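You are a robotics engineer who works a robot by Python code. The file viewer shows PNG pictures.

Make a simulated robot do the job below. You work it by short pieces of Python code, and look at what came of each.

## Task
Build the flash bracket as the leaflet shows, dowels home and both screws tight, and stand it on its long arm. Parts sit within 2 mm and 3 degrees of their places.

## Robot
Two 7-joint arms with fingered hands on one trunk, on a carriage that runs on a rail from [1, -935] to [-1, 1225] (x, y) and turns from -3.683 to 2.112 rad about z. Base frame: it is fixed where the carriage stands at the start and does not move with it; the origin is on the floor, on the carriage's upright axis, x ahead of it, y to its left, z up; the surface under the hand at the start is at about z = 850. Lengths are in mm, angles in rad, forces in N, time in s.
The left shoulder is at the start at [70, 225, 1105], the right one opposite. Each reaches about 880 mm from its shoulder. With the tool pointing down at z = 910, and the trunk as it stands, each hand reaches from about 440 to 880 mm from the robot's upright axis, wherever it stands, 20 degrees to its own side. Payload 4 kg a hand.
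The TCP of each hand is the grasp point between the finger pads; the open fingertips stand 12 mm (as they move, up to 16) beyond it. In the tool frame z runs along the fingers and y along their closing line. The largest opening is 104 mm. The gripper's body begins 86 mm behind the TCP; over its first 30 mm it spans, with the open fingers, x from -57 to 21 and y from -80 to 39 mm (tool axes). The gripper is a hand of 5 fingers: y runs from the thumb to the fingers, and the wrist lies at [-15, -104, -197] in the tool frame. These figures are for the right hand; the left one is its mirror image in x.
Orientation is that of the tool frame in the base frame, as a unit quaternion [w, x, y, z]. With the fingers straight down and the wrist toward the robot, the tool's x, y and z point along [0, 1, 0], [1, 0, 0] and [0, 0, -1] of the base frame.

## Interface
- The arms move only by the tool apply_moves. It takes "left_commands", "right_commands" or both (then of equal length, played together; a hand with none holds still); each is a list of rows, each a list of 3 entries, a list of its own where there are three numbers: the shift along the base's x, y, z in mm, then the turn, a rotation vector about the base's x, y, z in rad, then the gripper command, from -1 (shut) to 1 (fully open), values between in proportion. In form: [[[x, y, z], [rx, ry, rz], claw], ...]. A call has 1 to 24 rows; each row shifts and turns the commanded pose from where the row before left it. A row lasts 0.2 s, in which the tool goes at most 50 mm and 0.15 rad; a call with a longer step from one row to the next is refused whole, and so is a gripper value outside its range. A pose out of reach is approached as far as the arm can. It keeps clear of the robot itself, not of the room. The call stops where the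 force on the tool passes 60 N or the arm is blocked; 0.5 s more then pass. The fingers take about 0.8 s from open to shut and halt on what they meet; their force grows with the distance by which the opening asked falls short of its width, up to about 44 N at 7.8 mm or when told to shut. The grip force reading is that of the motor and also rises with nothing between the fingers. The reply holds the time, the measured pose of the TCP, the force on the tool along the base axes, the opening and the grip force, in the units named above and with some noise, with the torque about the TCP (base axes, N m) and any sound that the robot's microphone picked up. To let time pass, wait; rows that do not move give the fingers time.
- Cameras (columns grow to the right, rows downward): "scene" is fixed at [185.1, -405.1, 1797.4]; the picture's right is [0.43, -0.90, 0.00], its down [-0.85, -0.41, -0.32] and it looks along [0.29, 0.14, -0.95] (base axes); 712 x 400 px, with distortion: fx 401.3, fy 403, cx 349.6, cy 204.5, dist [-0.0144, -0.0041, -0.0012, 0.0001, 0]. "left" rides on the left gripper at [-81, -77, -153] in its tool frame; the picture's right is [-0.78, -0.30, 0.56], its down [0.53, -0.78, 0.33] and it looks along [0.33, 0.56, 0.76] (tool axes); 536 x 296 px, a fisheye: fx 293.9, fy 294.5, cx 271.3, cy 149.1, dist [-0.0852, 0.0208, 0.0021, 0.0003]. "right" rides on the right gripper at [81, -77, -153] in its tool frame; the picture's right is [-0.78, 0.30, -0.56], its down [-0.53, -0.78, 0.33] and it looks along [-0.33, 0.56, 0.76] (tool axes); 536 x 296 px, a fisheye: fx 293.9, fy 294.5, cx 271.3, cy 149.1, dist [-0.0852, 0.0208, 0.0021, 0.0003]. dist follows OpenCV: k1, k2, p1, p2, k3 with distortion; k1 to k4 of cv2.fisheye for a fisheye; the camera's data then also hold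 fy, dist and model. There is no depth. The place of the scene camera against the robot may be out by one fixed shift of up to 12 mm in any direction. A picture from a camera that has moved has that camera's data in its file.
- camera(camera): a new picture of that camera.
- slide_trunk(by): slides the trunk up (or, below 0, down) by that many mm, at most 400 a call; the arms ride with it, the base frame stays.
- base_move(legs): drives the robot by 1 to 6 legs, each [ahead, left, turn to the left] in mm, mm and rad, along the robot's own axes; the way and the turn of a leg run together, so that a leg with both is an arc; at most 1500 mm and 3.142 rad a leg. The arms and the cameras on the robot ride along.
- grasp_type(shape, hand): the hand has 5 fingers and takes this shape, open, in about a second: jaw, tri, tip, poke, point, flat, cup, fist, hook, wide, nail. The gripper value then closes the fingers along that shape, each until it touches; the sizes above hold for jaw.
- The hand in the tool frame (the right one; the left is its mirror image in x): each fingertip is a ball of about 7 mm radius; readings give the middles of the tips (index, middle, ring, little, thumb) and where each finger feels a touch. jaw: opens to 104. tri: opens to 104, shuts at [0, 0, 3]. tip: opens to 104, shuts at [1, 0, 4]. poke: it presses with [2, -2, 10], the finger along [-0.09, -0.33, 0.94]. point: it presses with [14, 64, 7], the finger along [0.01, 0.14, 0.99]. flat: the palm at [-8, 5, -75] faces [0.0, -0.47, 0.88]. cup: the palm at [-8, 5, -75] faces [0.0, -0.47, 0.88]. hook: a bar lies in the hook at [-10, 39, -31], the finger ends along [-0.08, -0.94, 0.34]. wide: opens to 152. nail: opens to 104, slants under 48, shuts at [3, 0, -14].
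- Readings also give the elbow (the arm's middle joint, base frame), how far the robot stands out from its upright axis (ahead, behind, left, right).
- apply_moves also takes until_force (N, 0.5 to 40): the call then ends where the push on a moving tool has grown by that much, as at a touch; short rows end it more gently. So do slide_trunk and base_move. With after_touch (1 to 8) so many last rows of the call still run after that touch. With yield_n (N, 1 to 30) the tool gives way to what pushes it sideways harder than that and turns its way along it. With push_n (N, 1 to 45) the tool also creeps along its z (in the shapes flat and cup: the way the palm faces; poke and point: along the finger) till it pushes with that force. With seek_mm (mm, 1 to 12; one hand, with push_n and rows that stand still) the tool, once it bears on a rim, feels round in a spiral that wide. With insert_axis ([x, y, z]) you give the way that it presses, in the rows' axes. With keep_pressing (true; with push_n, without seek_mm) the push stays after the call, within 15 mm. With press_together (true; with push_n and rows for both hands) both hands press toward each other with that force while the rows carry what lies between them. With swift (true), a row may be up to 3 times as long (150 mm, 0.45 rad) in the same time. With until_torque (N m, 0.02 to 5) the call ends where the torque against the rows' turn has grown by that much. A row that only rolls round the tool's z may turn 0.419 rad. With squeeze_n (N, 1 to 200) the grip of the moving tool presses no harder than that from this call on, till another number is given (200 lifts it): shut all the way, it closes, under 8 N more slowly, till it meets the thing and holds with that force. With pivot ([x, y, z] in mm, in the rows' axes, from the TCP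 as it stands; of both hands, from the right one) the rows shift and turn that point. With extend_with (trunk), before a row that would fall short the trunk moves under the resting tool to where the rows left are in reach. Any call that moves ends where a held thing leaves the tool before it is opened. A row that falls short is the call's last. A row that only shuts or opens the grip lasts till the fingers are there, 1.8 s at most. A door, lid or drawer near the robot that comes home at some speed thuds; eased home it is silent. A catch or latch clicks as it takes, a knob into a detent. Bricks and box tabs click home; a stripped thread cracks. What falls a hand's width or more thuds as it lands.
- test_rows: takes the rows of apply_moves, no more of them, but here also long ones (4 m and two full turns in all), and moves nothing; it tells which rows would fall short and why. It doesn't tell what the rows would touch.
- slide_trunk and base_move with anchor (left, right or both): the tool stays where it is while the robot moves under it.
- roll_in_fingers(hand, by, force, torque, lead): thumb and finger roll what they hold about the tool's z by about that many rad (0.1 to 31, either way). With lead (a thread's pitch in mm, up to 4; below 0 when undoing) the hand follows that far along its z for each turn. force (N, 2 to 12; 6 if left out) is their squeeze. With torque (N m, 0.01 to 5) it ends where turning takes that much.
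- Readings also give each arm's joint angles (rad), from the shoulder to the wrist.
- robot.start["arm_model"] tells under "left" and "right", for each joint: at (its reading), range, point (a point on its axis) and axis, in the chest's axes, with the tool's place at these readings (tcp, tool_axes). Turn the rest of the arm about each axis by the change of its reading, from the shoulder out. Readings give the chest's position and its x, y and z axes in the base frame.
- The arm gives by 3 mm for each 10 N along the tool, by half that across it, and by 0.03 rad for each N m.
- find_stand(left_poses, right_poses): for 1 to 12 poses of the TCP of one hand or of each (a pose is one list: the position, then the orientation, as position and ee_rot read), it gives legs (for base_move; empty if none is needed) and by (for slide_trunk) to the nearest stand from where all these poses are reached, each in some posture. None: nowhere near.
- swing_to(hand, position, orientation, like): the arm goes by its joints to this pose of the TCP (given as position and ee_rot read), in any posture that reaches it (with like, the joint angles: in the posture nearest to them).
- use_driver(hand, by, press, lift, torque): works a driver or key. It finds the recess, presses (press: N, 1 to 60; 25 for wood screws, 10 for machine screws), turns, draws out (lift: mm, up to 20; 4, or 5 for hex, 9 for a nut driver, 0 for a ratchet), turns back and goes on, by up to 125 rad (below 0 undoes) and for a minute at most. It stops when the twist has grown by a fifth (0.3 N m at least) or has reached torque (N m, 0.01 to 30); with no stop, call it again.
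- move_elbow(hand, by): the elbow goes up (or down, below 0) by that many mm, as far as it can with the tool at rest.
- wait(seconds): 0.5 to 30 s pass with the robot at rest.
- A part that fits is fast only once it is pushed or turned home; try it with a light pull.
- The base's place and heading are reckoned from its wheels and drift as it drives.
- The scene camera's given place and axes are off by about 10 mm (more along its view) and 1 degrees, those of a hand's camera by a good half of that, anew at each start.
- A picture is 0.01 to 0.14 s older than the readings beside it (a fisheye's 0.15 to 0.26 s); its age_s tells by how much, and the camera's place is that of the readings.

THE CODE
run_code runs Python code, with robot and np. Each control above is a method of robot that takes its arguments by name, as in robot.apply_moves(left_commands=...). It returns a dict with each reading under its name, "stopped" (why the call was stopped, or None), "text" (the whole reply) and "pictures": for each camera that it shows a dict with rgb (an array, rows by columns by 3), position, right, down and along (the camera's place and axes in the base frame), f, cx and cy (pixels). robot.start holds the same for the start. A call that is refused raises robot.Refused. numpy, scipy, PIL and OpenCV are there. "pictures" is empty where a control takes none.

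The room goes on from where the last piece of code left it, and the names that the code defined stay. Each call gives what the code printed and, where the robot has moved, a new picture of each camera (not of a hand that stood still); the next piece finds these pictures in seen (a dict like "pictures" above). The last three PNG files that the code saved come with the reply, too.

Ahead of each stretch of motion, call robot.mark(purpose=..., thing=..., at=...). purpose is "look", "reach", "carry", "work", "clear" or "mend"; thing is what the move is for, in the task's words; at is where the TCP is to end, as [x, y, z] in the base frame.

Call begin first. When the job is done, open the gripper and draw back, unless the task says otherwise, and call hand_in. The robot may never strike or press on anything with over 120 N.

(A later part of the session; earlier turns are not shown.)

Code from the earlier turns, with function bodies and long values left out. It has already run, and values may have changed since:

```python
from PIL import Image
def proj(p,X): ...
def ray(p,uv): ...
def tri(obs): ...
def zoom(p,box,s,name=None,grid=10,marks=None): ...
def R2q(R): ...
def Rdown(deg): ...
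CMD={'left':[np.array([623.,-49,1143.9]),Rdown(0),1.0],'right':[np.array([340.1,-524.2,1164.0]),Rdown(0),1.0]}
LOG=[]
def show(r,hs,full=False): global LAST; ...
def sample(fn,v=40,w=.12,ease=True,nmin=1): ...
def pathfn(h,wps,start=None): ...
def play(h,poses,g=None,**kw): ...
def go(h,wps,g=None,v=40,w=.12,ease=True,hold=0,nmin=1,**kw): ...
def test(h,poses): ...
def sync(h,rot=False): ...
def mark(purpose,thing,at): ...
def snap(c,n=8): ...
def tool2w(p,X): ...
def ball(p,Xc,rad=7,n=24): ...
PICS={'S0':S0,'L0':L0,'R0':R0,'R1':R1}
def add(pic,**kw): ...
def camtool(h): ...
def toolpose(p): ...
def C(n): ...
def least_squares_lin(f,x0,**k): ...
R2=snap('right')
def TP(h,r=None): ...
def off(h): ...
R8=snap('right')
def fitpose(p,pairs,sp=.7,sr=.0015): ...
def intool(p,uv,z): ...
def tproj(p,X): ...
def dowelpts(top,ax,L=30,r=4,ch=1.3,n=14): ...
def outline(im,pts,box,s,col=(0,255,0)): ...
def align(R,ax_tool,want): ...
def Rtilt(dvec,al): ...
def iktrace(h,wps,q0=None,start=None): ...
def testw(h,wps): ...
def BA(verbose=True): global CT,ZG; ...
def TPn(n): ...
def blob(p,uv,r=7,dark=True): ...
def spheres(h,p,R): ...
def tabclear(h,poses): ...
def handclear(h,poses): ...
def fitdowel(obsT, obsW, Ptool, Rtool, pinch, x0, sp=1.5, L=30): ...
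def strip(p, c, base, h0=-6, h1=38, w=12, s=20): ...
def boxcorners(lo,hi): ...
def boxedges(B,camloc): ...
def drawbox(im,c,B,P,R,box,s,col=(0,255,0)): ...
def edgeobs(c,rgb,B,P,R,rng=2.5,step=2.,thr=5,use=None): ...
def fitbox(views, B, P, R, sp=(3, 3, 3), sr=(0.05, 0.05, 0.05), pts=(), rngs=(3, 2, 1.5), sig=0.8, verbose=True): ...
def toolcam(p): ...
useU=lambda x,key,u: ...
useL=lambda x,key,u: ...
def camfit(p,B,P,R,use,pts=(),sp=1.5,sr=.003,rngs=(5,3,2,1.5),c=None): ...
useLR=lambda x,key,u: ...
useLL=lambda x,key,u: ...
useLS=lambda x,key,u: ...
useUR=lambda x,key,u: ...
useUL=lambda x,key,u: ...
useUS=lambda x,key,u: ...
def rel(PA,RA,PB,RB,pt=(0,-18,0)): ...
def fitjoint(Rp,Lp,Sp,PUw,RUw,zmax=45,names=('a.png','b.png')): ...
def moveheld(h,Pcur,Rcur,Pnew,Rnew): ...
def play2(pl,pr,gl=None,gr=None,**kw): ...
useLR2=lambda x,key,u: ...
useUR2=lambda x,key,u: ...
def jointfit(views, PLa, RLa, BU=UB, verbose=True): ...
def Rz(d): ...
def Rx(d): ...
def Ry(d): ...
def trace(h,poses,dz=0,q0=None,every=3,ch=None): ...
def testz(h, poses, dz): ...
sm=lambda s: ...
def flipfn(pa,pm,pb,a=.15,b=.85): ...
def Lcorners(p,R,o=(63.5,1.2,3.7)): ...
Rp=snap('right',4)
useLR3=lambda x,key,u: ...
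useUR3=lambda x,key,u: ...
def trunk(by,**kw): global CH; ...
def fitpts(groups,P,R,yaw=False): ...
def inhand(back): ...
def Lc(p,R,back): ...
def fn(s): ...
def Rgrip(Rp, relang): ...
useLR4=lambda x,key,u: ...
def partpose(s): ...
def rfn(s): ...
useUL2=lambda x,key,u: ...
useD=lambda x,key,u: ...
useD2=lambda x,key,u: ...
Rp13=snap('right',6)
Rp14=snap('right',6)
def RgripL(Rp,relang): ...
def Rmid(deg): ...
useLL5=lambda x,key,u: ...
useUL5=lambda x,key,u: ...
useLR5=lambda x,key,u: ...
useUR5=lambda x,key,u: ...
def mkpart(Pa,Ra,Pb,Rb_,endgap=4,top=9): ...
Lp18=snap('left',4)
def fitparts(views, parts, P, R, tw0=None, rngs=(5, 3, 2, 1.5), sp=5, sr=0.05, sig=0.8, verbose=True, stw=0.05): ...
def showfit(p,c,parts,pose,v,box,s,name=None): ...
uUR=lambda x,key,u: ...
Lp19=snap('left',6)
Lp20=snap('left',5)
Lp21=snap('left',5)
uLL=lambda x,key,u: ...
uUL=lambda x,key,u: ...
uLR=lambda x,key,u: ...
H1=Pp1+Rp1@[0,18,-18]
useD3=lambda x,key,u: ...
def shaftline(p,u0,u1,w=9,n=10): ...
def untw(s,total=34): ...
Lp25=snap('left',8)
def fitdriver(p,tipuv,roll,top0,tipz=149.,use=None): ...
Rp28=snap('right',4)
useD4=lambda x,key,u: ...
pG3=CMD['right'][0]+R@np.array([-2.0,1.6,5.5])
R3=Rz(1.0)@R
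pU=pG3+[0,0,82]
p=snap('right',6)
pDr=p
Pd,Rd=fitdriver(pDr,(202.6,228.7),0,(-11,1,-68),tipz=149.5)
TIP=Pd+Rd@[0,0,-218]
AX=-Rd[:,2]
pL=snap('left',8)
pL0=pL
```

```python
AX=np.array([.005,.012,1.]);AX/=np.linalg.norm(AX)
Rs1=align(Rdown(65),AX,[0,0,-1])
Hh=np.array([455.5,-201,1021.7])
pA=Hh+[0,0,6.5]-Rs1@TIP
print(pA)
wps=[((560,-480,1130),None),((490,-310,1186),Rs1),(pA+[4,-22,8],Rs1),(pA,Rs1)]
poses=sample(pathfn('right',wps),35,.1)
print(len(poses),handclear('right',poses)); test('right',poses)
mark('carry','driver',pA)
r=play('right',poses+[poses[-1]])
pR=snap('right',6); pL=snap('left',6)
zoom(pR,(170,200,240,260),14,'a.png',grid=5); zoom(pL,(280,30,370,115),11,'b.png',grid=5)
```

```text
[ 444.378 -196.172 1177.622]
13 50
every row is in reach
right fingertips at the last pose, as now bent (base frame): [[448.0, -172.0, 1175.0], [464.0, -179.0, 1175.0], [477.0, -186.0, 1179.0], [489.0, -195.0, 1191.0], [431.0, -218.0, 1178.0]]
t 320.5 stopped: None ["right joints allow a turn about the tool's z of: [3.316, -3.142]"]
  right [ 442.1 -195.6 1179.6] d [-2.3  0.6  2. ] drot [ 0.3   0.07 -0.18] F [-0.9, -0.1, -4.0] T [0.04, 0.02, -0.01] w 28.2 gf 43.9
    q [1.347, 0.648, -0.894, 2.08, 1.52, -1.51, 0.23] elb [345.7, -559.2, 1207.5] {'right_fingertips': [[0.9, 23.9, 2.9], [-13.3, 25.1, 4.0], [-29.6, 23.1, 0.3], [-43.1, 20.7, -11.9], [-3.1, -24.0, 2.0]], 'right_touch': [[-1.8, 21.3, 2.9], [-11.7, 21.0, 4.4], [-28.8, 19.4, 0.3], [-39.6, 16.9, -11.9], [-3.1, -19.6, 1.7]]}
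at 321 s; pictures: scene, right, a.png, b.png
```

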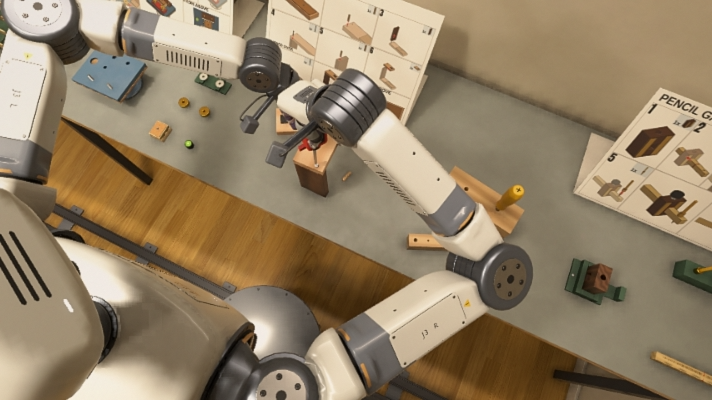

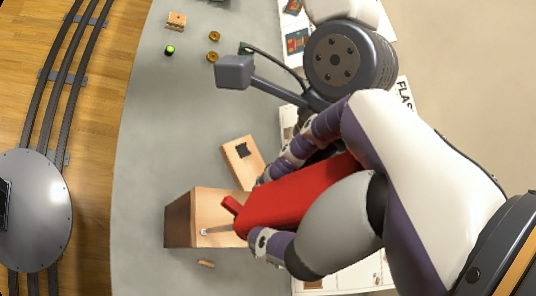

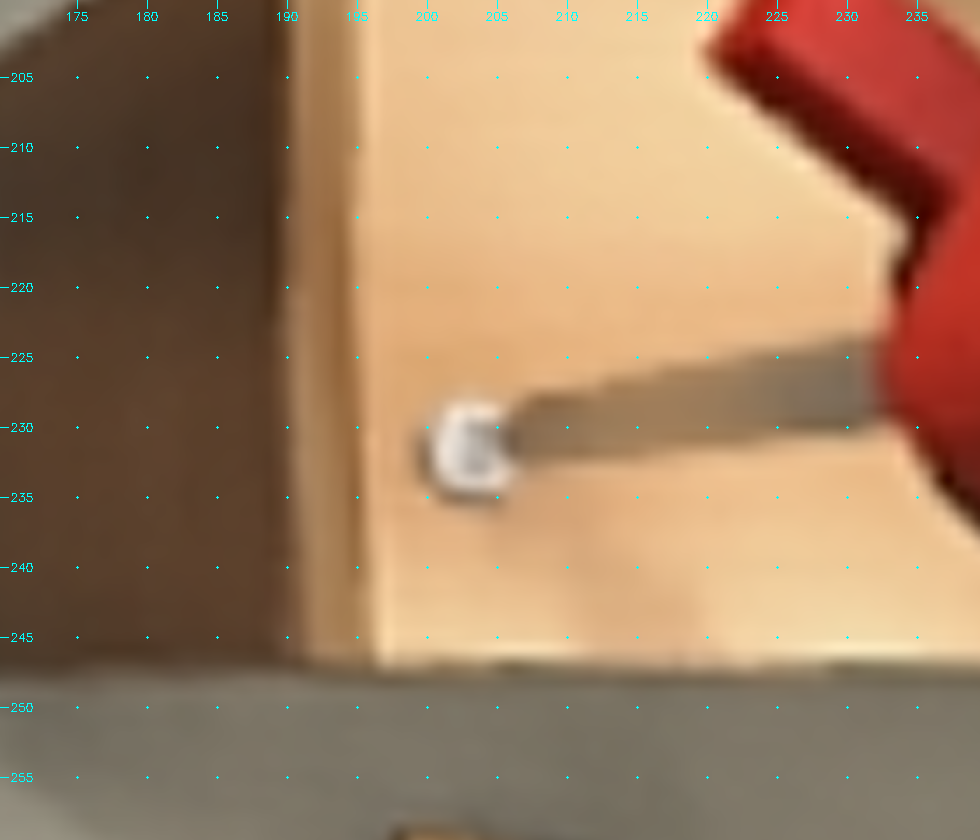

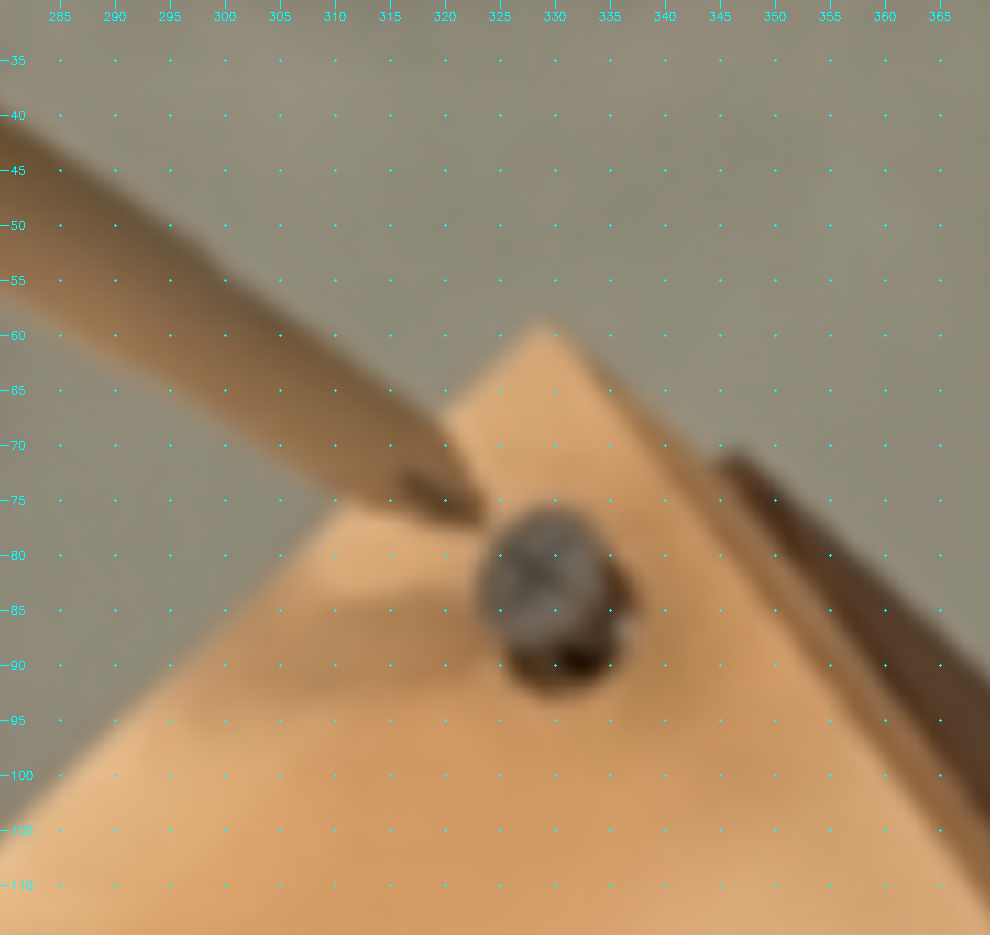

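```python
cR,cL=C(pR),C(pL)
Xh,e=tri([(cR,(203.3,231.4)),(cL,(328.7,81.9))]); print('head',Xh,e)
slR=shaftline(pR,(209,230),(230,227),w=6,n=8); print([(u.round(1),round(float(w),1)) for u,w in slR])
def linefit(pts):
    pts=np.array(pts); m=pts.mean(0); d=np.linalg.svd(pts-m)[2][0]; return m,d
zoom(pL,(200,0,345,100),7,'a.png',grid=10)
slL=shaftline(pL,(240,22),(308,65),w=13,n=8); print([(u.round(1),round(float(w),1)) for u,w in slL])
def plane(c,pts):
    d=ray(c,np.array(pts)); n=np.linalg.svd(d)[2][-1]; return n
nR=plane(cR,[u for u,w in slR]); nL=plane(cL,[u for u,w in slL]+[np.array([323.3,76.8])]*2)
ax=np.cross(nR,nL); ax/=np.linalg.norm(ax); ax*=np.sign(ax[2]); print('axis up',ax,'nR',nR,'nL',nL)
d=ray(cL,(323.3,76.8))[0]; t=((cR['position']-cL['position'])@nR)/(d@nR); Xt=cL['position']+d*t; print('tip',Xt,'tip-head',Xt-Xh, proj(cR,Xt))
```

```text
head [ 457.716 -202.54  1019.637] [array([-0.4, -0.1]), array([-0.8,  0.3])]
[(array([209., 230.]), 5.2), (array([212. , 229.9]), 5.1), (array([215. , 229.4]), 6.0), (array([218. , 228.6]), 6.1), (array([221. , 228.5]), 6.2), (array([224., 228.]), 6.8), (array([227. , 227.5]), 6.2), (array([230., 227.]), 7.1)]
[(array([238.4,  24.5]), 16.3), (array([250.2,  27.4]), 21.0), (array([258.7,  35.4]), 15.8), (array([268.5,  41.4]), 14.6), (array([278.3,  47.5]), 14.2), (array([288.3,  53.1]), 12.9), (array([297.9,  59.5]), 11.6), (array([307.4,  66. ]), 10.7)]
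axis up [ 0.012 -0.021  1.   ] nR [-0.179  0.983  0.023] nL [ 0.96   0.279 -0.006]
tip [ 456.667 -202.473 1025.689] tip-head [-1.049  0.067  6.053] [[203.9   230.851]]
at 321 s; pictures: a.png
```

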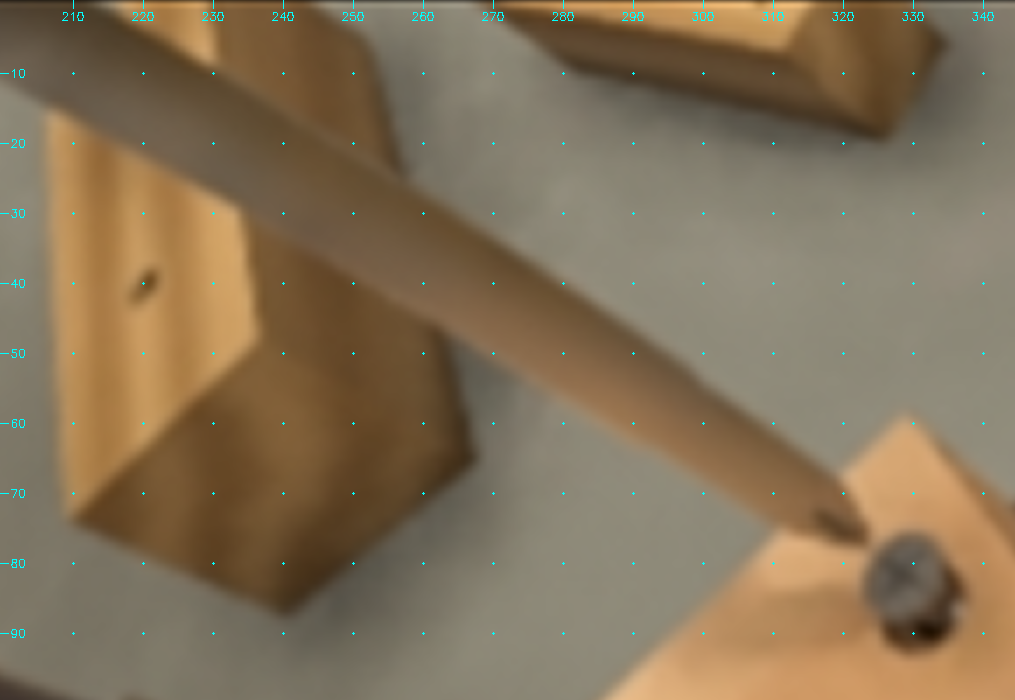

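```python
Q=align(np.eye(3),np.array([.008,-.016,1]),[0,0,1])
p0,R0=CMD['right'][:2]; tip0=p0+R0@np.array([-13,1,149.5])
def tipmove(dt,Q=np.eye(3)):
    p0,R0=CMD['right'][:2]; t0=p0+R0@TIP; R1=Q@R0
    return (t0+np.array(dt,float)-R1@TIP,R1)
p1,R1=tipmove([1.0,-0.1,-2.5],Q)
poses=sample(pathfn('right',[(p1,R1)]),2.5,.02,ease=False,nmin=2)+[(p1+[0,0,-k*1.5],R1) for k in range(1,9)]
mark('work','first screw',poses[-1][0])
r=play('right',poses,until_force=4)
print(r['text'].split('\n')[-3:])
pR=snap('right',6); pL=snap('left',6)
zoom(pR,(170,200,240,260),14,'a.png',grid=5); zoom(pL,(280,30,370,115),11,'b.png',grid=5)
```

```text
t 322.6 stopped: stopped in row 8 (right hand): the force on the tool changed by as much as was asked; the commanded pose now lies on the row's line, as far along as the tool got ["right joints allow a turn about the tool's z of: [3.316, -3.142]", "stopped in row 8 (right hand): the force on the tool changed by as much as was asked; the commanded pose now lies on the row's line, as far along as the tool got"]
  right [ 441.8 -194.5 1172.5] d [-2.4 -0.6  9.6] drot [-0.    0.32 -0.18] F [0.8, -0.5, -1.7] T [0.04, 0.06, -0.02] w 28.2 gf 43.4
    q [1.344, 0.639, -0.911, 2.086, 1.496, -1.513, 0.234] elb [348.3, -556.0, 1206.2] {'right_fingertips': [[0.9, 23.9, 2.9], [-13.3, 25.1, 4.0], [-29.6, 23.1, 0.3], [-44.1, 20.4, -11.7], [-2.3, -23.2, 1.9]], 'right_touch': [[-0.7, 21.3, 3.1], [-11.6, 20.9, 4.1], [-27.8, 17.9, 0.1], None, [-2.4, -20.1, 2.4]]}
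['chest position: [0.2, -139.7, 1257.3]', 'chest axes: [[1.0, 0.0, -0.0006], [0.0, 1.0, 0.0], [0.0006, 0.0, 1.0]]', "stopped in row 8 (right hand): the force on the tool changed by as much as was asked; the commanded pose now lies on the row's line, as far along as the tool got"]
at 323 s; pictures: scene, right, a.png, b.png
```

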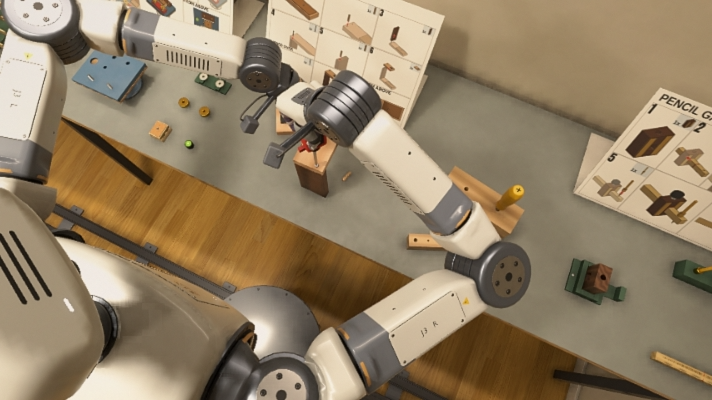

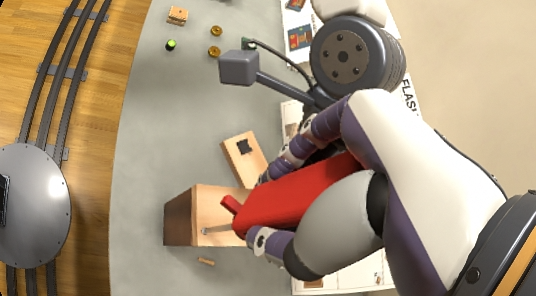

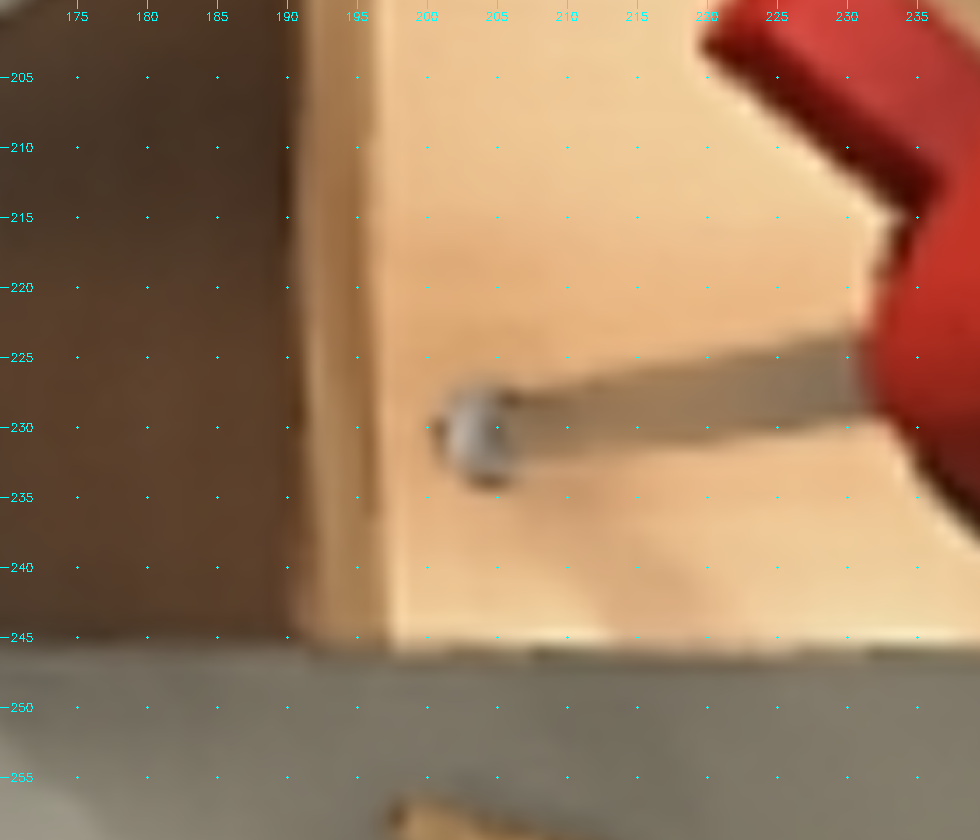

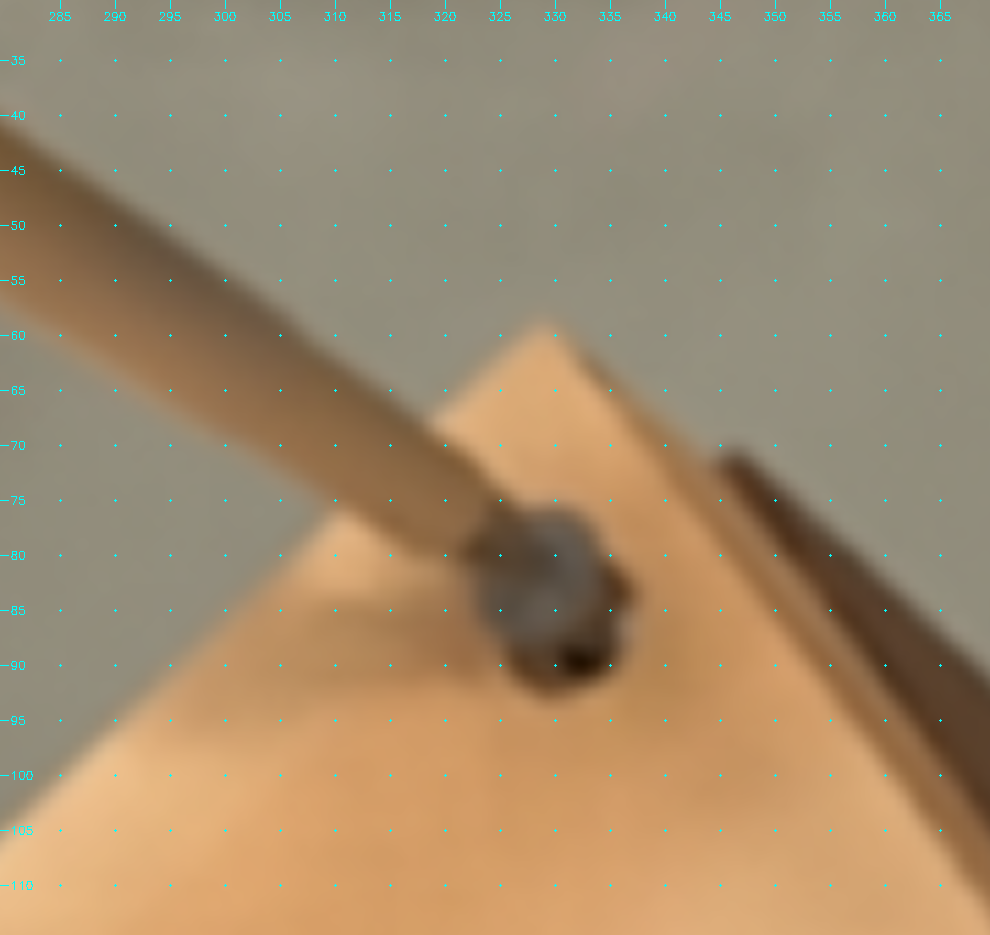

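```python
CMD['right'][0]=np.array([444.2,-194.0,1170.3])
def pushrow(F,n=5,**kw):
    r=robot.apply_moves(right_commands=[[[0,0,0],[0,0,0],-1]]*n,push_n=F,**kw); show(r,['right']); print('  left F',r['left_force'],'T',r['left_ft_torque']); return r
mark('work','first screw',CMD['right'][0]-[0,0,5])
r=pushrow(18,6,keep_pressing=True)
pR=snap('right',1); pL=snap('left',1)
zoom(pR,(170,90,400,296),4,'a.png'); zoom(pL,(280,30,370,115),11,'b.png',grid=5)
```

```text
t 324.4 stopped: None ["right joints allow a turn about the tool's z of: [3.316, -3.142]"]
  right [ 440.5 -194.3 1169.6] d [-3.7 -0.3 -0.7] drot [ 0.34 -0.21  0.41] F [-1.6, 0.6, 14.3] T [-0.07, -0.02, 0.37] w 27.9 gf 44.9
    q [1.332, 0.646, -0.911, 2.093, 1.489, -1.501, 0.22] elb [347.3, -560.2, 1202.9] {'right_mean force': [-0.88, 0.39, 10.62], 'right_still pressing with': 18, 'right_fingertips': [[1.8, 21.8, 2.2], [-11.8, 25.1, 3.8], [-29.0, 24.2, 0.7], [-45.4, 21.9, -12.4], [-7.5, -25.4, 2.1]], 'right_touch': [[-0.5, 19.4, 2.9], [-12.2, 20.9, 4.2], [-28.4, 20.2, 1.2], [-41.1, 18.0, -11.9], [-7.5, -20.9, 1.8]]}
  left F [1.1, -1.8, -2.9] T [-0.14, -0.03, -0.04]
at 324 s; pictures: scene, a.png, b.png
```

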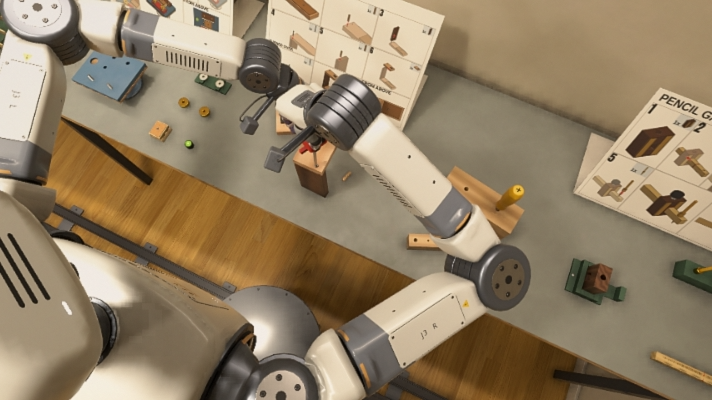

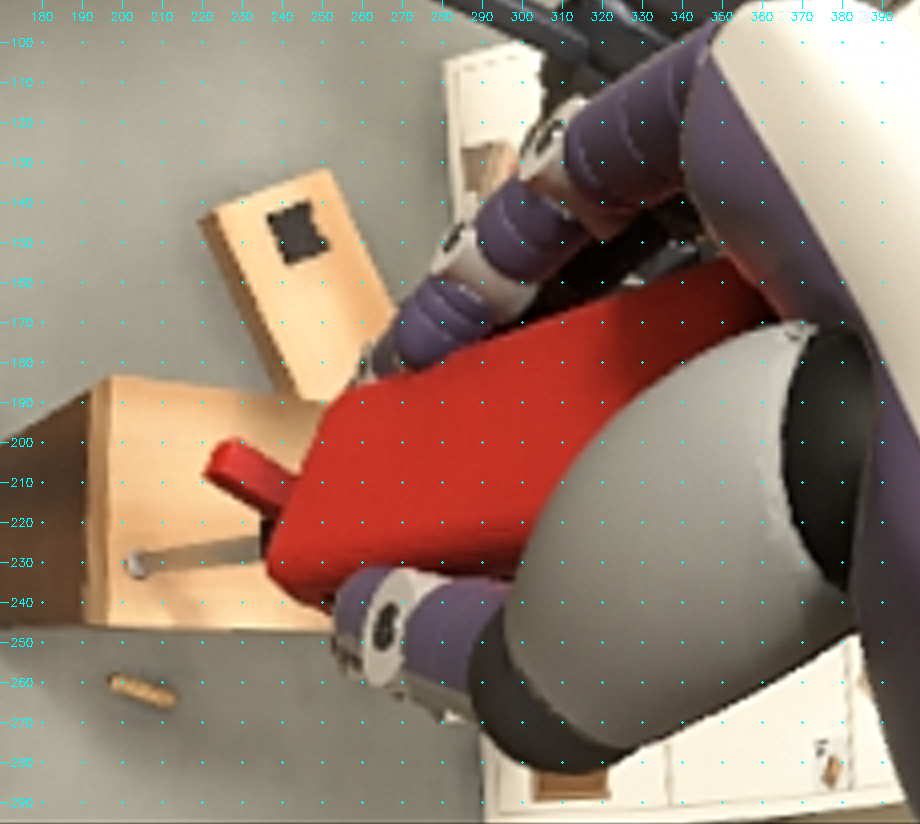

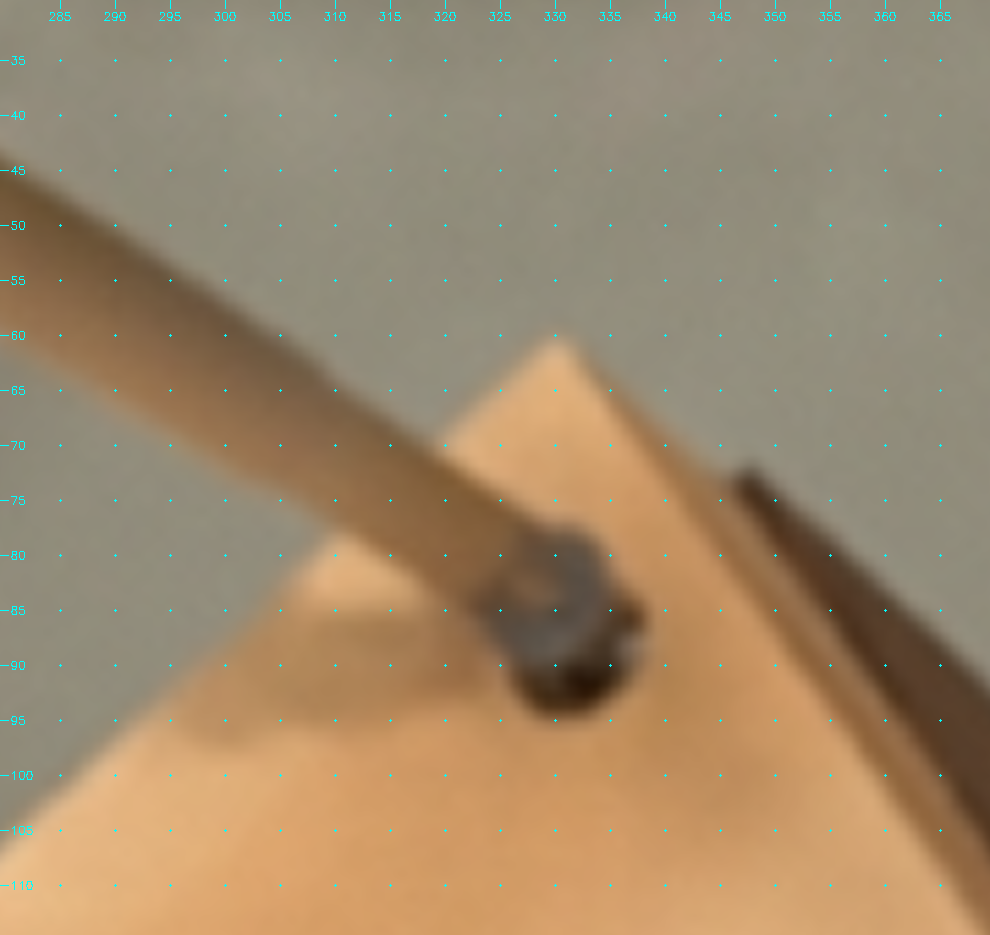

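```python
r=pushrow(30,5,keep_pressing=True)
pR=snap('right',1); pL=snap('left',1)
zoom(pR,(170,90,400,296),4,'a.png'); zoom(pL,(280,30,370,115),11,'b.png',grid=5)
```

```text
t 325.9 stopped: None ["right joints allow a turn about the tool's z of: [3.316, -3.142]"]
  right [ 441.2 -193.3 1168.7] d [-3.   0.7 -1.6] drot [ 0.22 -0.76  1.  ] F [-2.1, -0.7, 25.1] T [-0.12, -0.09, 0.68] w 27.4 gf 43.8
    q [1.328, 0.644, -0.915, 2.096, 1.482, -1.497, 0.209] elb [346.6, -556.3, 1200.9] {'right_mean force': [-1.89, -0.39, 23.4], 'right_still pressing with': 30, 'right_fingertips': [[3.2, 16.6, 2.0], [-10.1, 21.6, 3.5], [-27.2, 24.1, -0.4], [-43.2, 23.4, -12.0], [-12.7, -28.6, 1.5]], 'right_touch': [[-0.5, 15.4, 1.7], [-10.8, 17.7, 3.7], [-27.8, 20.8, -0.1], [-41.1, 20.0, -12.2], [-12.2, -24.1, 0.8]]}
  left F [2.7, -3.1, -3.6] T [-0.18, -0.04, -0.08]
at 326 s; pictures: scene, a.png, b.png
```

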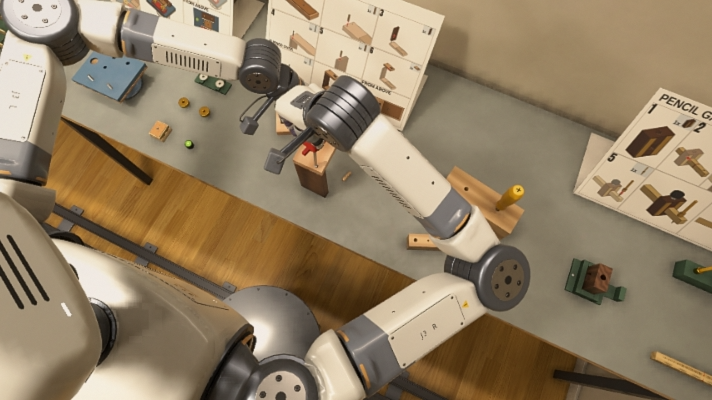

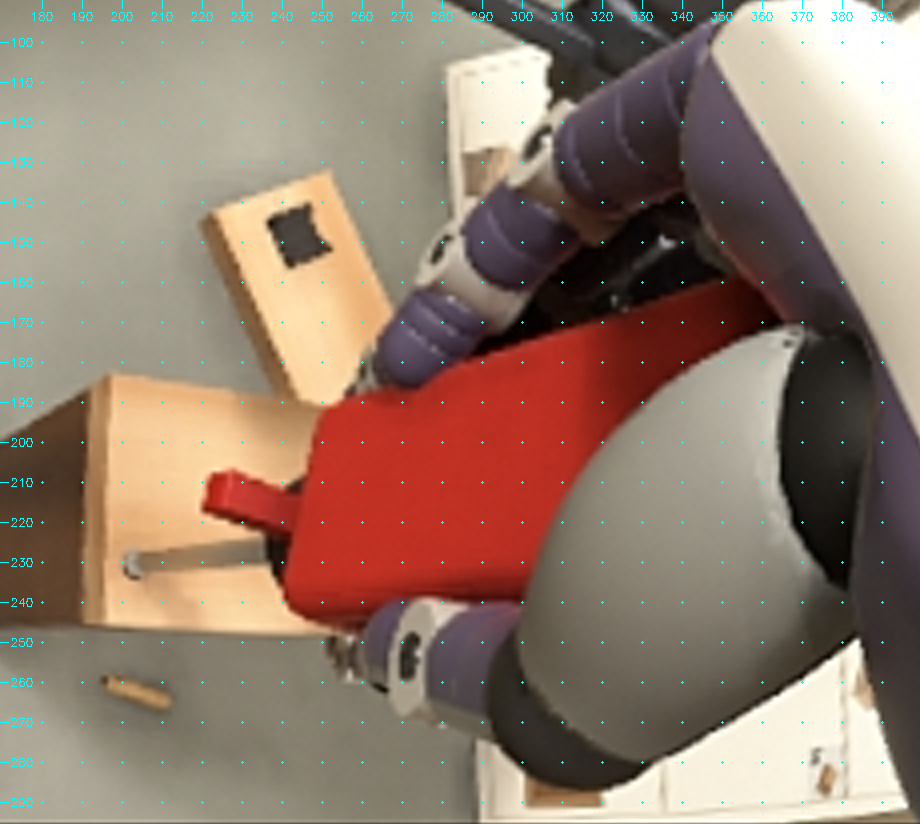

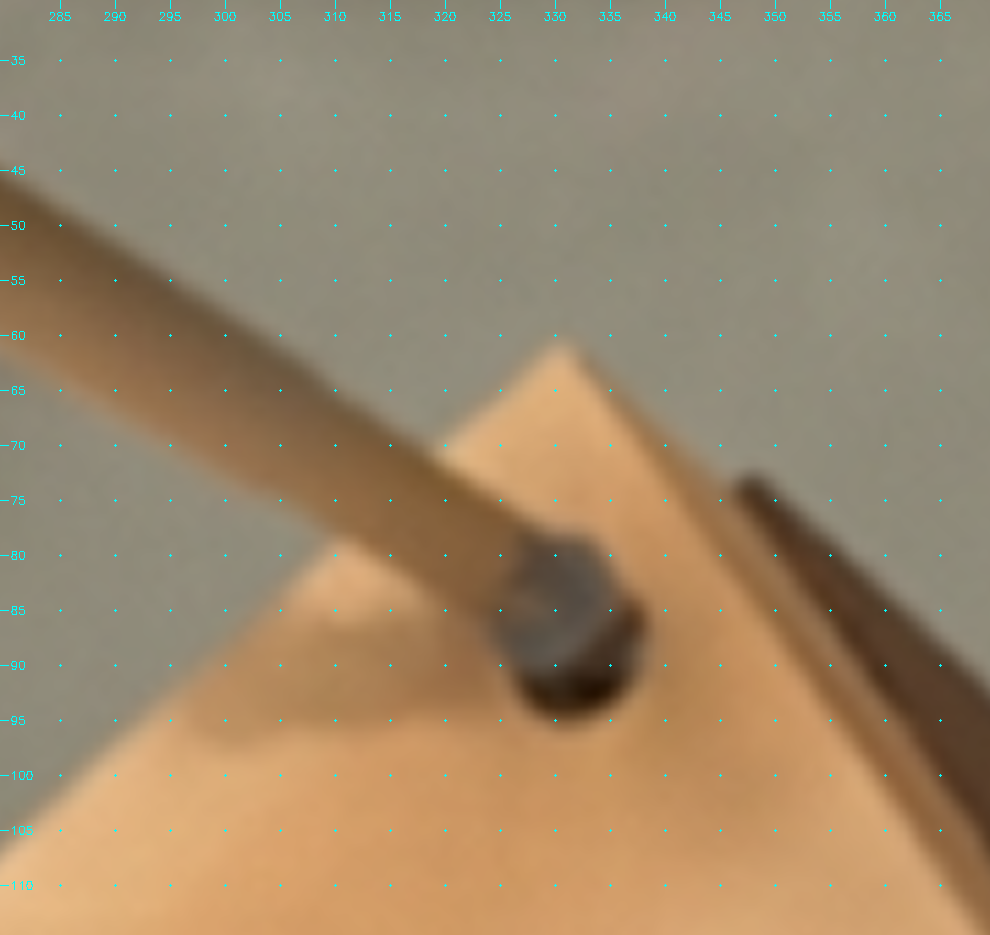

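```python
r=pushrow(38,6,keep_pressing=True)
pR=snap('right',1); pL=snap('left',1)
zoom(pR,(170,90,400,296),4,'a.png'); zoom(pL,(280,30,370,115),11,'b.png',grid=5)
```

```text
t 327.4 stopped: None ["right joints allow a turn about the tool's z of: [3.316, -3.142]", 'heard: click']
  right [ 439.6 -193.2 1167.1] d [-4.6  0.8 -3.2] drot [ 0.17 -1.    0.42] F [-2.6, 0.0, 33.0] T [-0.28, -0.09, 0.45] w 27.0 gf 43.6
    q [1.325, 0.648, -0.918, 2.103, 1.47, -1.494, 0.218] elb [346.3, -557.3, 1203.2] {'right_mean force': [-2.38, -0.44, 31.54], 'right_still pressing with': 38, 'right_fingertips': [[5.7, 12.6, 1.5], [-9.9, 21.2, 1.9], [-26.1, 25.8, 0.1], [-42.7, 21.6, -11.9], [-16.9, -28.4, -0.1]], 'right_touch': [[2.6, 11.1, 5.6], [-11.0, 16.7, 1.6], [-28.2, 22.4, 0.3], [-42.6, 21.2, -68.6], [-16.4, -25.4, 0.1]]}
  left F [3.3, -3.1, -4.3] T [-0.08, -0.02, -0.11]
at 327 s; pictures: scene, a.png, b.png
```

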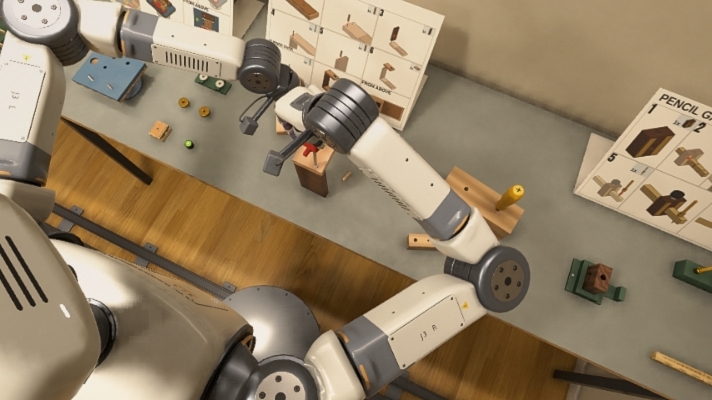

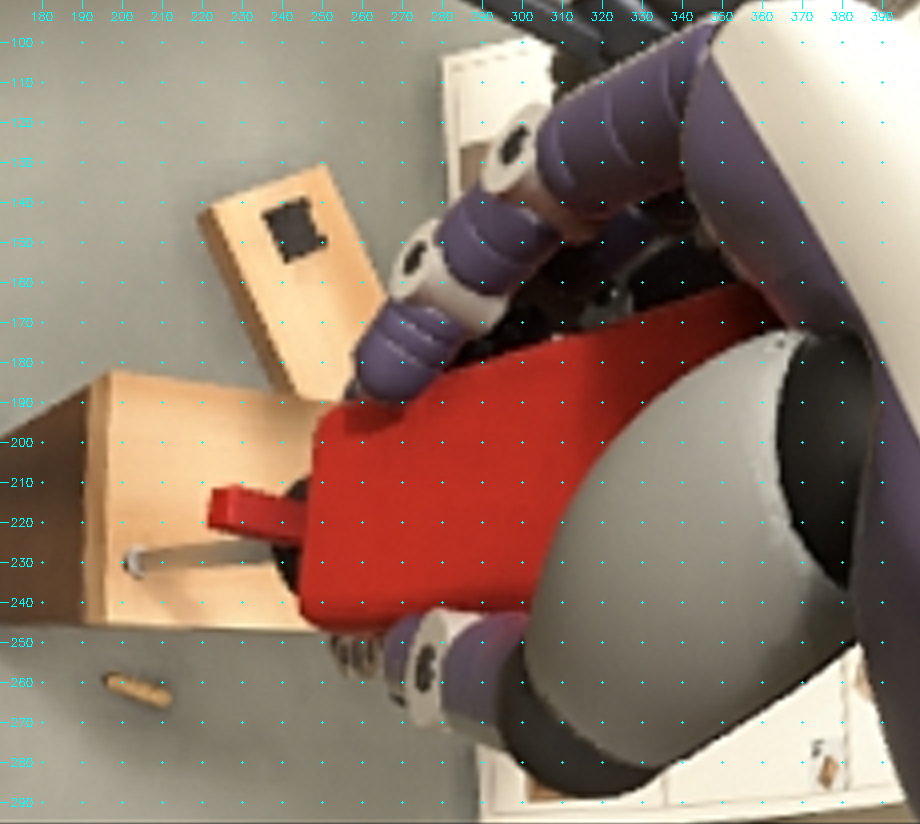

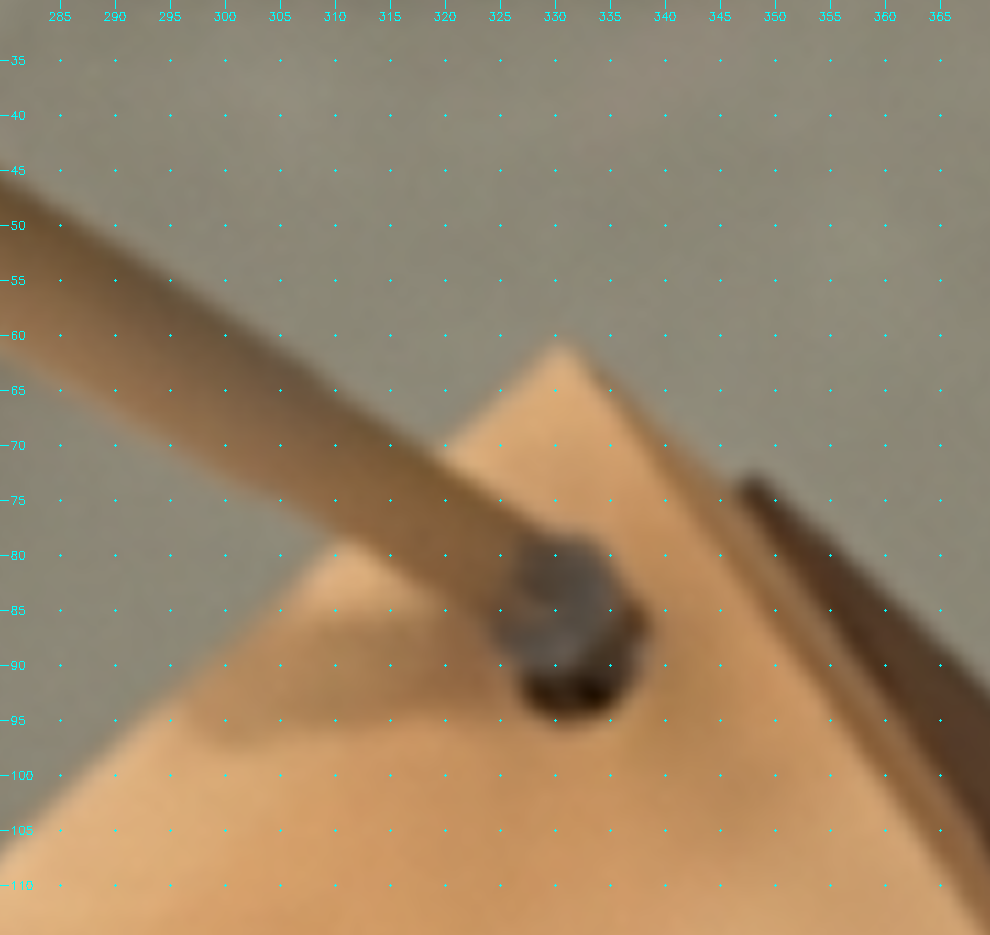

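```python
print(list(PICS.keys()))
vs=[(k,v['cam'] if 'cam' in v else None,np.round(v['position'],0)) for k,v in list(globals().items()) if isinstance(v,dict) and 'rgb' in v and 'position' in v]
for v in vs: print(v)
```

```text
['S0', 'L0', 'R0', 'R1', 'R2', 'S3', 'R3', 'R4', 'R5', 'S4', 'R8', 'R16', 'L15', 'L17', 'L18', 'S16', 'L23', 'R27', 'R30', 'S30', 'R29', 'L37', 'R41', 'L41', 'S41', 'L42', 'R60', 'L60', 'S60', 'R61', 'L61', 'S61', 'R62', 'L62', 'R63', 'L63', 'S63', 'R64', 'R65', 'L65', 'S65', 'R66', 'L66', 'S66', 'R67', 'L67', 'S67', 'L68', 'R68', 'L70', 'R70', 'L71', 'R71']
('c', 'scene', array([ 177., -410., 1807.]))
('p', 'right', array([ 483., -576., 1242.]))
('S0', 'scene', array([ 185., -405., 1797.]))
('L0', 'left', array([ 546., -131., 1298.]))
('Sc', 'scene', array([ 175., -406., 1810.]))
('Rc', 'right', array([ 267., -444., 1316.]))
('R2', 'right', array([ 327., -421., 1060.]))
('S3', 'scene', array([ 185., -405., 1797.]))
('R4', 'right', array([ 391., -265., 1093.]))
('S4', 'scene', array([ 185., -405., 1797.]))
('L4', 'left', array([ 546., -131., 1298.]))
('R8', 'right', array([ 350., -476., 1066.]))
('praw', 'left', array([ 413.,   28., 1025.]))
('S12', 'scene', array([ 185., -405., 1797.]))
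('L12', 'left', array([ 546., -131., 1298.]))
('R15', 'right', array([ 404., -222., 1039.]))
('S15', 'scene', array([ 185., -405., 1797.]))
('L15', 'left', array([ 546., -131., 1298.]))
('R16', 'right', array([ 293., -317., 1043.]))
('S16', 'scene', array([ 185., -405., 1797.]))
('Rp', 'right', array([ 411., -430., 1161.]))
('L17', 'left', array([ 519., -142., 1035.]))
('L18', 'left', array([414., -65., 946.]))
('Rp2', 'right', array([ 412., -430., 1187.]))
('L19', 'left', array([412., -62., 932.]))
('L20', 'left', array([412., -61., 932.]))
('L21', 'left', array([402., -61., 921.]))
('Rp3', 'right', array([ 414., -430., 1311.]))
('L22', 'left', array([401., -62., 945.]))
('L23', 'left', array([ 414.,   25., 1023.]))
('L24', 'left', array([410.,  30., 997.]))
('L25', 'left', array([410.,  30., 997.]))
('L26', 'left', array([ 409.,   30., 1022.]))
('R27', 'right', array([ 455., -271., 1034.]))
('R28', 'right', array([ 454., -270., 1018.]))
('R29', 'right', array([ 372., -177., 1016.]))
('R30', 'right', array([ 508., -250., 1044.]))
('S30', 'scene', array([ 185., -405., 1797.]))
('L31', 'left', array([ 409.,   30., 1022.]))
('R32', 'right', array([ 508., -250., 1044.]))
('L32', 'left', array([289., -96., 810.]))
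('S32', 'scene', array([ 185., -405., 1797.]))
('cR', 'right', array([ 341., -231., 1331.]))
('R33', 'right', array([ 508., -250., 1044.]))
('R34', 'right', array([ 508., -250., 1044.]))
('R35', 'right', array([ 508., -250., 1044.]))
('R36', 'right', array([ 508., -250., 1044.]))
('R37', 'right', array([ 508., -250., 1044.]))
('L37', 'left', array([257., -67., 975.]))
('S37', 'scene', array([ 185., -405., 1797.]))
('L38', 'left', array([258., -68., 975.]))
('R38', 'right', array([ 431., -268., 1061.]))
('L39', 'left', array([259., -67., 976.]))
('R39', 'right', array([ 431., -268., 1049.]))
('L40', 'left', array([258., -68., 976.]))
('R40', 'right', array([ 429., -270., 1047.]))
('R41', 'right', array([ 344., -292., 1035.]))
('S41', 'scene', array([ 185., -405., 1797.]))
('L41', 'left', array([259., -68., 976.]))
('L42', 'left', array([ 491.,  -65., 1045.]))
('L43', 'left', array([ 490.,  -66., 1017.]))
('tcL', 'left', array([ -85.,  -82., -150.]))
('R44', 'right', array([ 344., -292., 1035.]))
('L44', 'left', array([ 380.,    0., 1043.]))
('S44', 'scene', array([ 185., -405., 1797.]))
('cr', 'right', array([ 345., -293., 1032.]))
('cl', 'left', array([ 369.,   -1., 1015.]))
('cs', 'scene', array([ 178., -410., 1808.]))
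('R45', 'right', array([ 344., -292., 1035.]))
('L45', 'left', array([ 378.,    2., 1037.]))
('S45', 'scene', array([ 185., -405., 1797.]))
('Lp', 'left', array([ 372.,    0., 1010.]))
('Sp', 'scene', array([ 185., -405., 1797.]))
('LpA', 'left', array([ 371.,    2., 1008.]))
('RpA', 'right', array([ 297., -212., 1151.]))
('LpB', 'left', array([ 372.,    2., 1008.]))
('RpB', 'right', array([ 296., -212., 1150.]))
('cS', 'scene', array([ 177., -410., 1807.]))
('tc', 'right', array([  77.,  -76., -150.]))
('Lp2', 'left', array([ 371.,   -1., 1035.]))
('Sp2', 'scene', array([ 185., -405., 1797.]))
('Lp3', 'left', array([ 372.,    0., 1159.]))
('Sp3', 'scene', array([ 185., -405., 1797.]))
('Lp4', 'left', array([ 380.,  -87., 1273.]))
('Rp4', 'right', array([ 414., -430., 1311.]))
('Sp4', 'scene', array([ 185., -405., 1797.]))
('cL', 'left', array([ 427.,  -97., 1143.]))
('Lp5', 'left', array([288., -77., 896.]))
('Rp5', 'right', array([ 412., -430., 1312.]))
('Sp5', 'scene', array([ 185., -405., 1797.]))
('Rp6', 'right', array([ 556., -254., 1110.]))
('Lp6', 'left', array([287., -76., 898.]))
('Sp6', 'scene', array([ 185., -405., 1797.]))
('Rp7', 'right', array([ 431., -253., 1152.]))
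('Lp7', 'left', array([287., -86., 892.]))
('Sp7', 'scene', array([ 185., -405., 1797.]))
('Rp8', 'right', array([ 429., -255., 1147.]))
('Lp8', 'left', array([288., -96., 888.]))
('Rp9', 'right', array([ 494., -584., 1255.]))
('Lp9', 'left', array([289., -96., 889.]))
('Sp9', 'scene', array([ 185., -405., 1797.]))
('Rp10', 'right', array([ 496., -584., 1157.]))
('Lp10', 'left', array([289., -96., 889.]))
('Sp10', 'scene', array([ 185., -405., 1797.]))
('Rp11', 'right', array([ 496., -584., 1157.]))
('Rp12', 'right', array([ 497., -586., 1236.]))
('Lp12', 'left', array([290., -96., 889.]))
('Sp12', 'scene', array([ 185., -405., 1797.]))
('Sh', 'scene', array([ 185., -405., 1797.]))
('c63', 'right', array([ 497., -584., 1252.]))
('c64', 'right', array([ 499., -584., 1154.]))
('c65', 'right', array([ 500., -586., 1233.]))
('pS', 'scene', array([ 185., -405., 1797.]))
('Rp13', 'right', array([ 336., -529., 1209.]))
('Sp13', 'scene', array([ 185., -405., 1797.]))
('Lp13', 'left', array([290., -96., 889.]))
('Rp14', 'right', array([ 344., -527., 1239.]))
('Sp14', 'scene', array([ 185., -405., 1797.]))
('Lp14', 'left', array([288., -96., 884.]))
('Rp15', 'right', array([ 344., -424., 1368.]))
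('Lp15', 'left', array([285., -96., 877.]))
('Sp15', 'scene', array([ 185., -405., 1797.]))
('Lp16', 'left', array([ 557.,  -99., 1111.]))
('Rp16', 'right', array([ 345., -426., 1368.]))
('Sp16', 'scene', array([ 185., -405., 1797.]))
('Lp17', 'left', array([ 557.,  -99., 1111.]))
('Lp18', 'left', array([ 427., -102., 1154.]))
('Rp18', 'right', array([ 345., -426., 1368.]))
('Sp18', 'scene', array([ 185., -405., 1797.]))
('Lp19', 'left', array([ 430., -104., 1148.]))
('Rp19', 'right', array([ 346., -237., 1372.]))
('Sp19', 'scene', array([ 185., -405., 1797.]))
('Lp20', 'left', array([ 429., -105., 1149.]))
('Rp20', 'right', array([ 348., -238., 1340.]))
('c19', 'left', array([ 426.,  -98., 1144.]))
('Lp21', 'left', array([ 430., -104., 1150.]))
('Rp21', 'right', array([ 360., -231., 1325.]))
('Lp22', 'left', array([ 428., -106., 1148.]))
('Rp22', 'right', array([ 342., -238., 1321.]))
('Lp23', 'left', array([ 430., -105., 1149.]))
('Rp23', 'right', array([ 342., -239., 1316.]))
('Lp24', 'left', array([ 429., -107., 1149.]))
('Rp24', 'right', array([ 388., -298., 1320.]))
('Rp25', 'right', array([ 389., -298., 1334.]))
('Lp25', 'left', array([ 429., -105., 1149.]))
('Rp26', 'right', array([ 463., -515., 1221.]))
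('Sp26', 'scene', array([ 185., -405., 1797.]))
('Rp27', 'right', array([ 463., -512., 1147.]))
('Rp28', 'right', array([ 478., -575., 1164.]))
('Sp28', 'scene', array([ 185., -405., 1797.]))
('pR', 'right', array([ 330., -225., 1317.]))
('pL', 'left', array([ 427., -104., 1149.]))
('pDr', 'right', array([ 483., -576., 1242.]))
('pL0', 'left', array([ 430., -103., 1148.]))
at 327 s; pictures: none, as the robot has not moved
```

```python
def zc(p,X,r,s,cam=None):
    p=dict(p); 
    if 'cam' not in p: p['cam']=cam
    uv=proj(C(p),X)[0]; return zoom(p,(uv[0]-r,uv[1]-r,uv[0]-r+2*r,uv[1]-r+2*r),s,grid=0)[:2*r*s-s,:2*r*s-s]
ims=[zc(Lp18,H1,24,10),zc(Lp19,H1+[0,0,8],24,10),zc(Lp20,H1+[0,0,12],24,10)]
ims2=[zc(Lp21,H1,24,10),zc(Lp25,H1,24,10),zc(pL0,H1,24,10)]
m=min(min(i.shape[:2]) for i in ims+ims2)
Image.fromarray(np.vstack([np.hstack([i[:m,:m] for i in ims]),np.hstack([i[:m,:m] for i in ims2])])).save('a.png')
S2=np.array([469,-547,897.6])
ims=[zc(R2,S2,16,14,'right'),zc(R8,S2,16,14,'right'),zc(Rp13,S2,16,14,'right')]
ims2=[zc(Rp,S2,16,14,'right'),zc(Rp28,S2,16,14,'right'),zc(Rp14,S2,16,14,'right')]
m=min(min(i.shape[:2]) for i in ims+ims2)
Image.fromarray(np.vstack([np.hstack([i[:m,:m] for i in ims]),np.hstack([i[:m,:m] for i in ims2])])).save('b.png')
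```

```text
at 327 s; pictures: a.png, b.png
```

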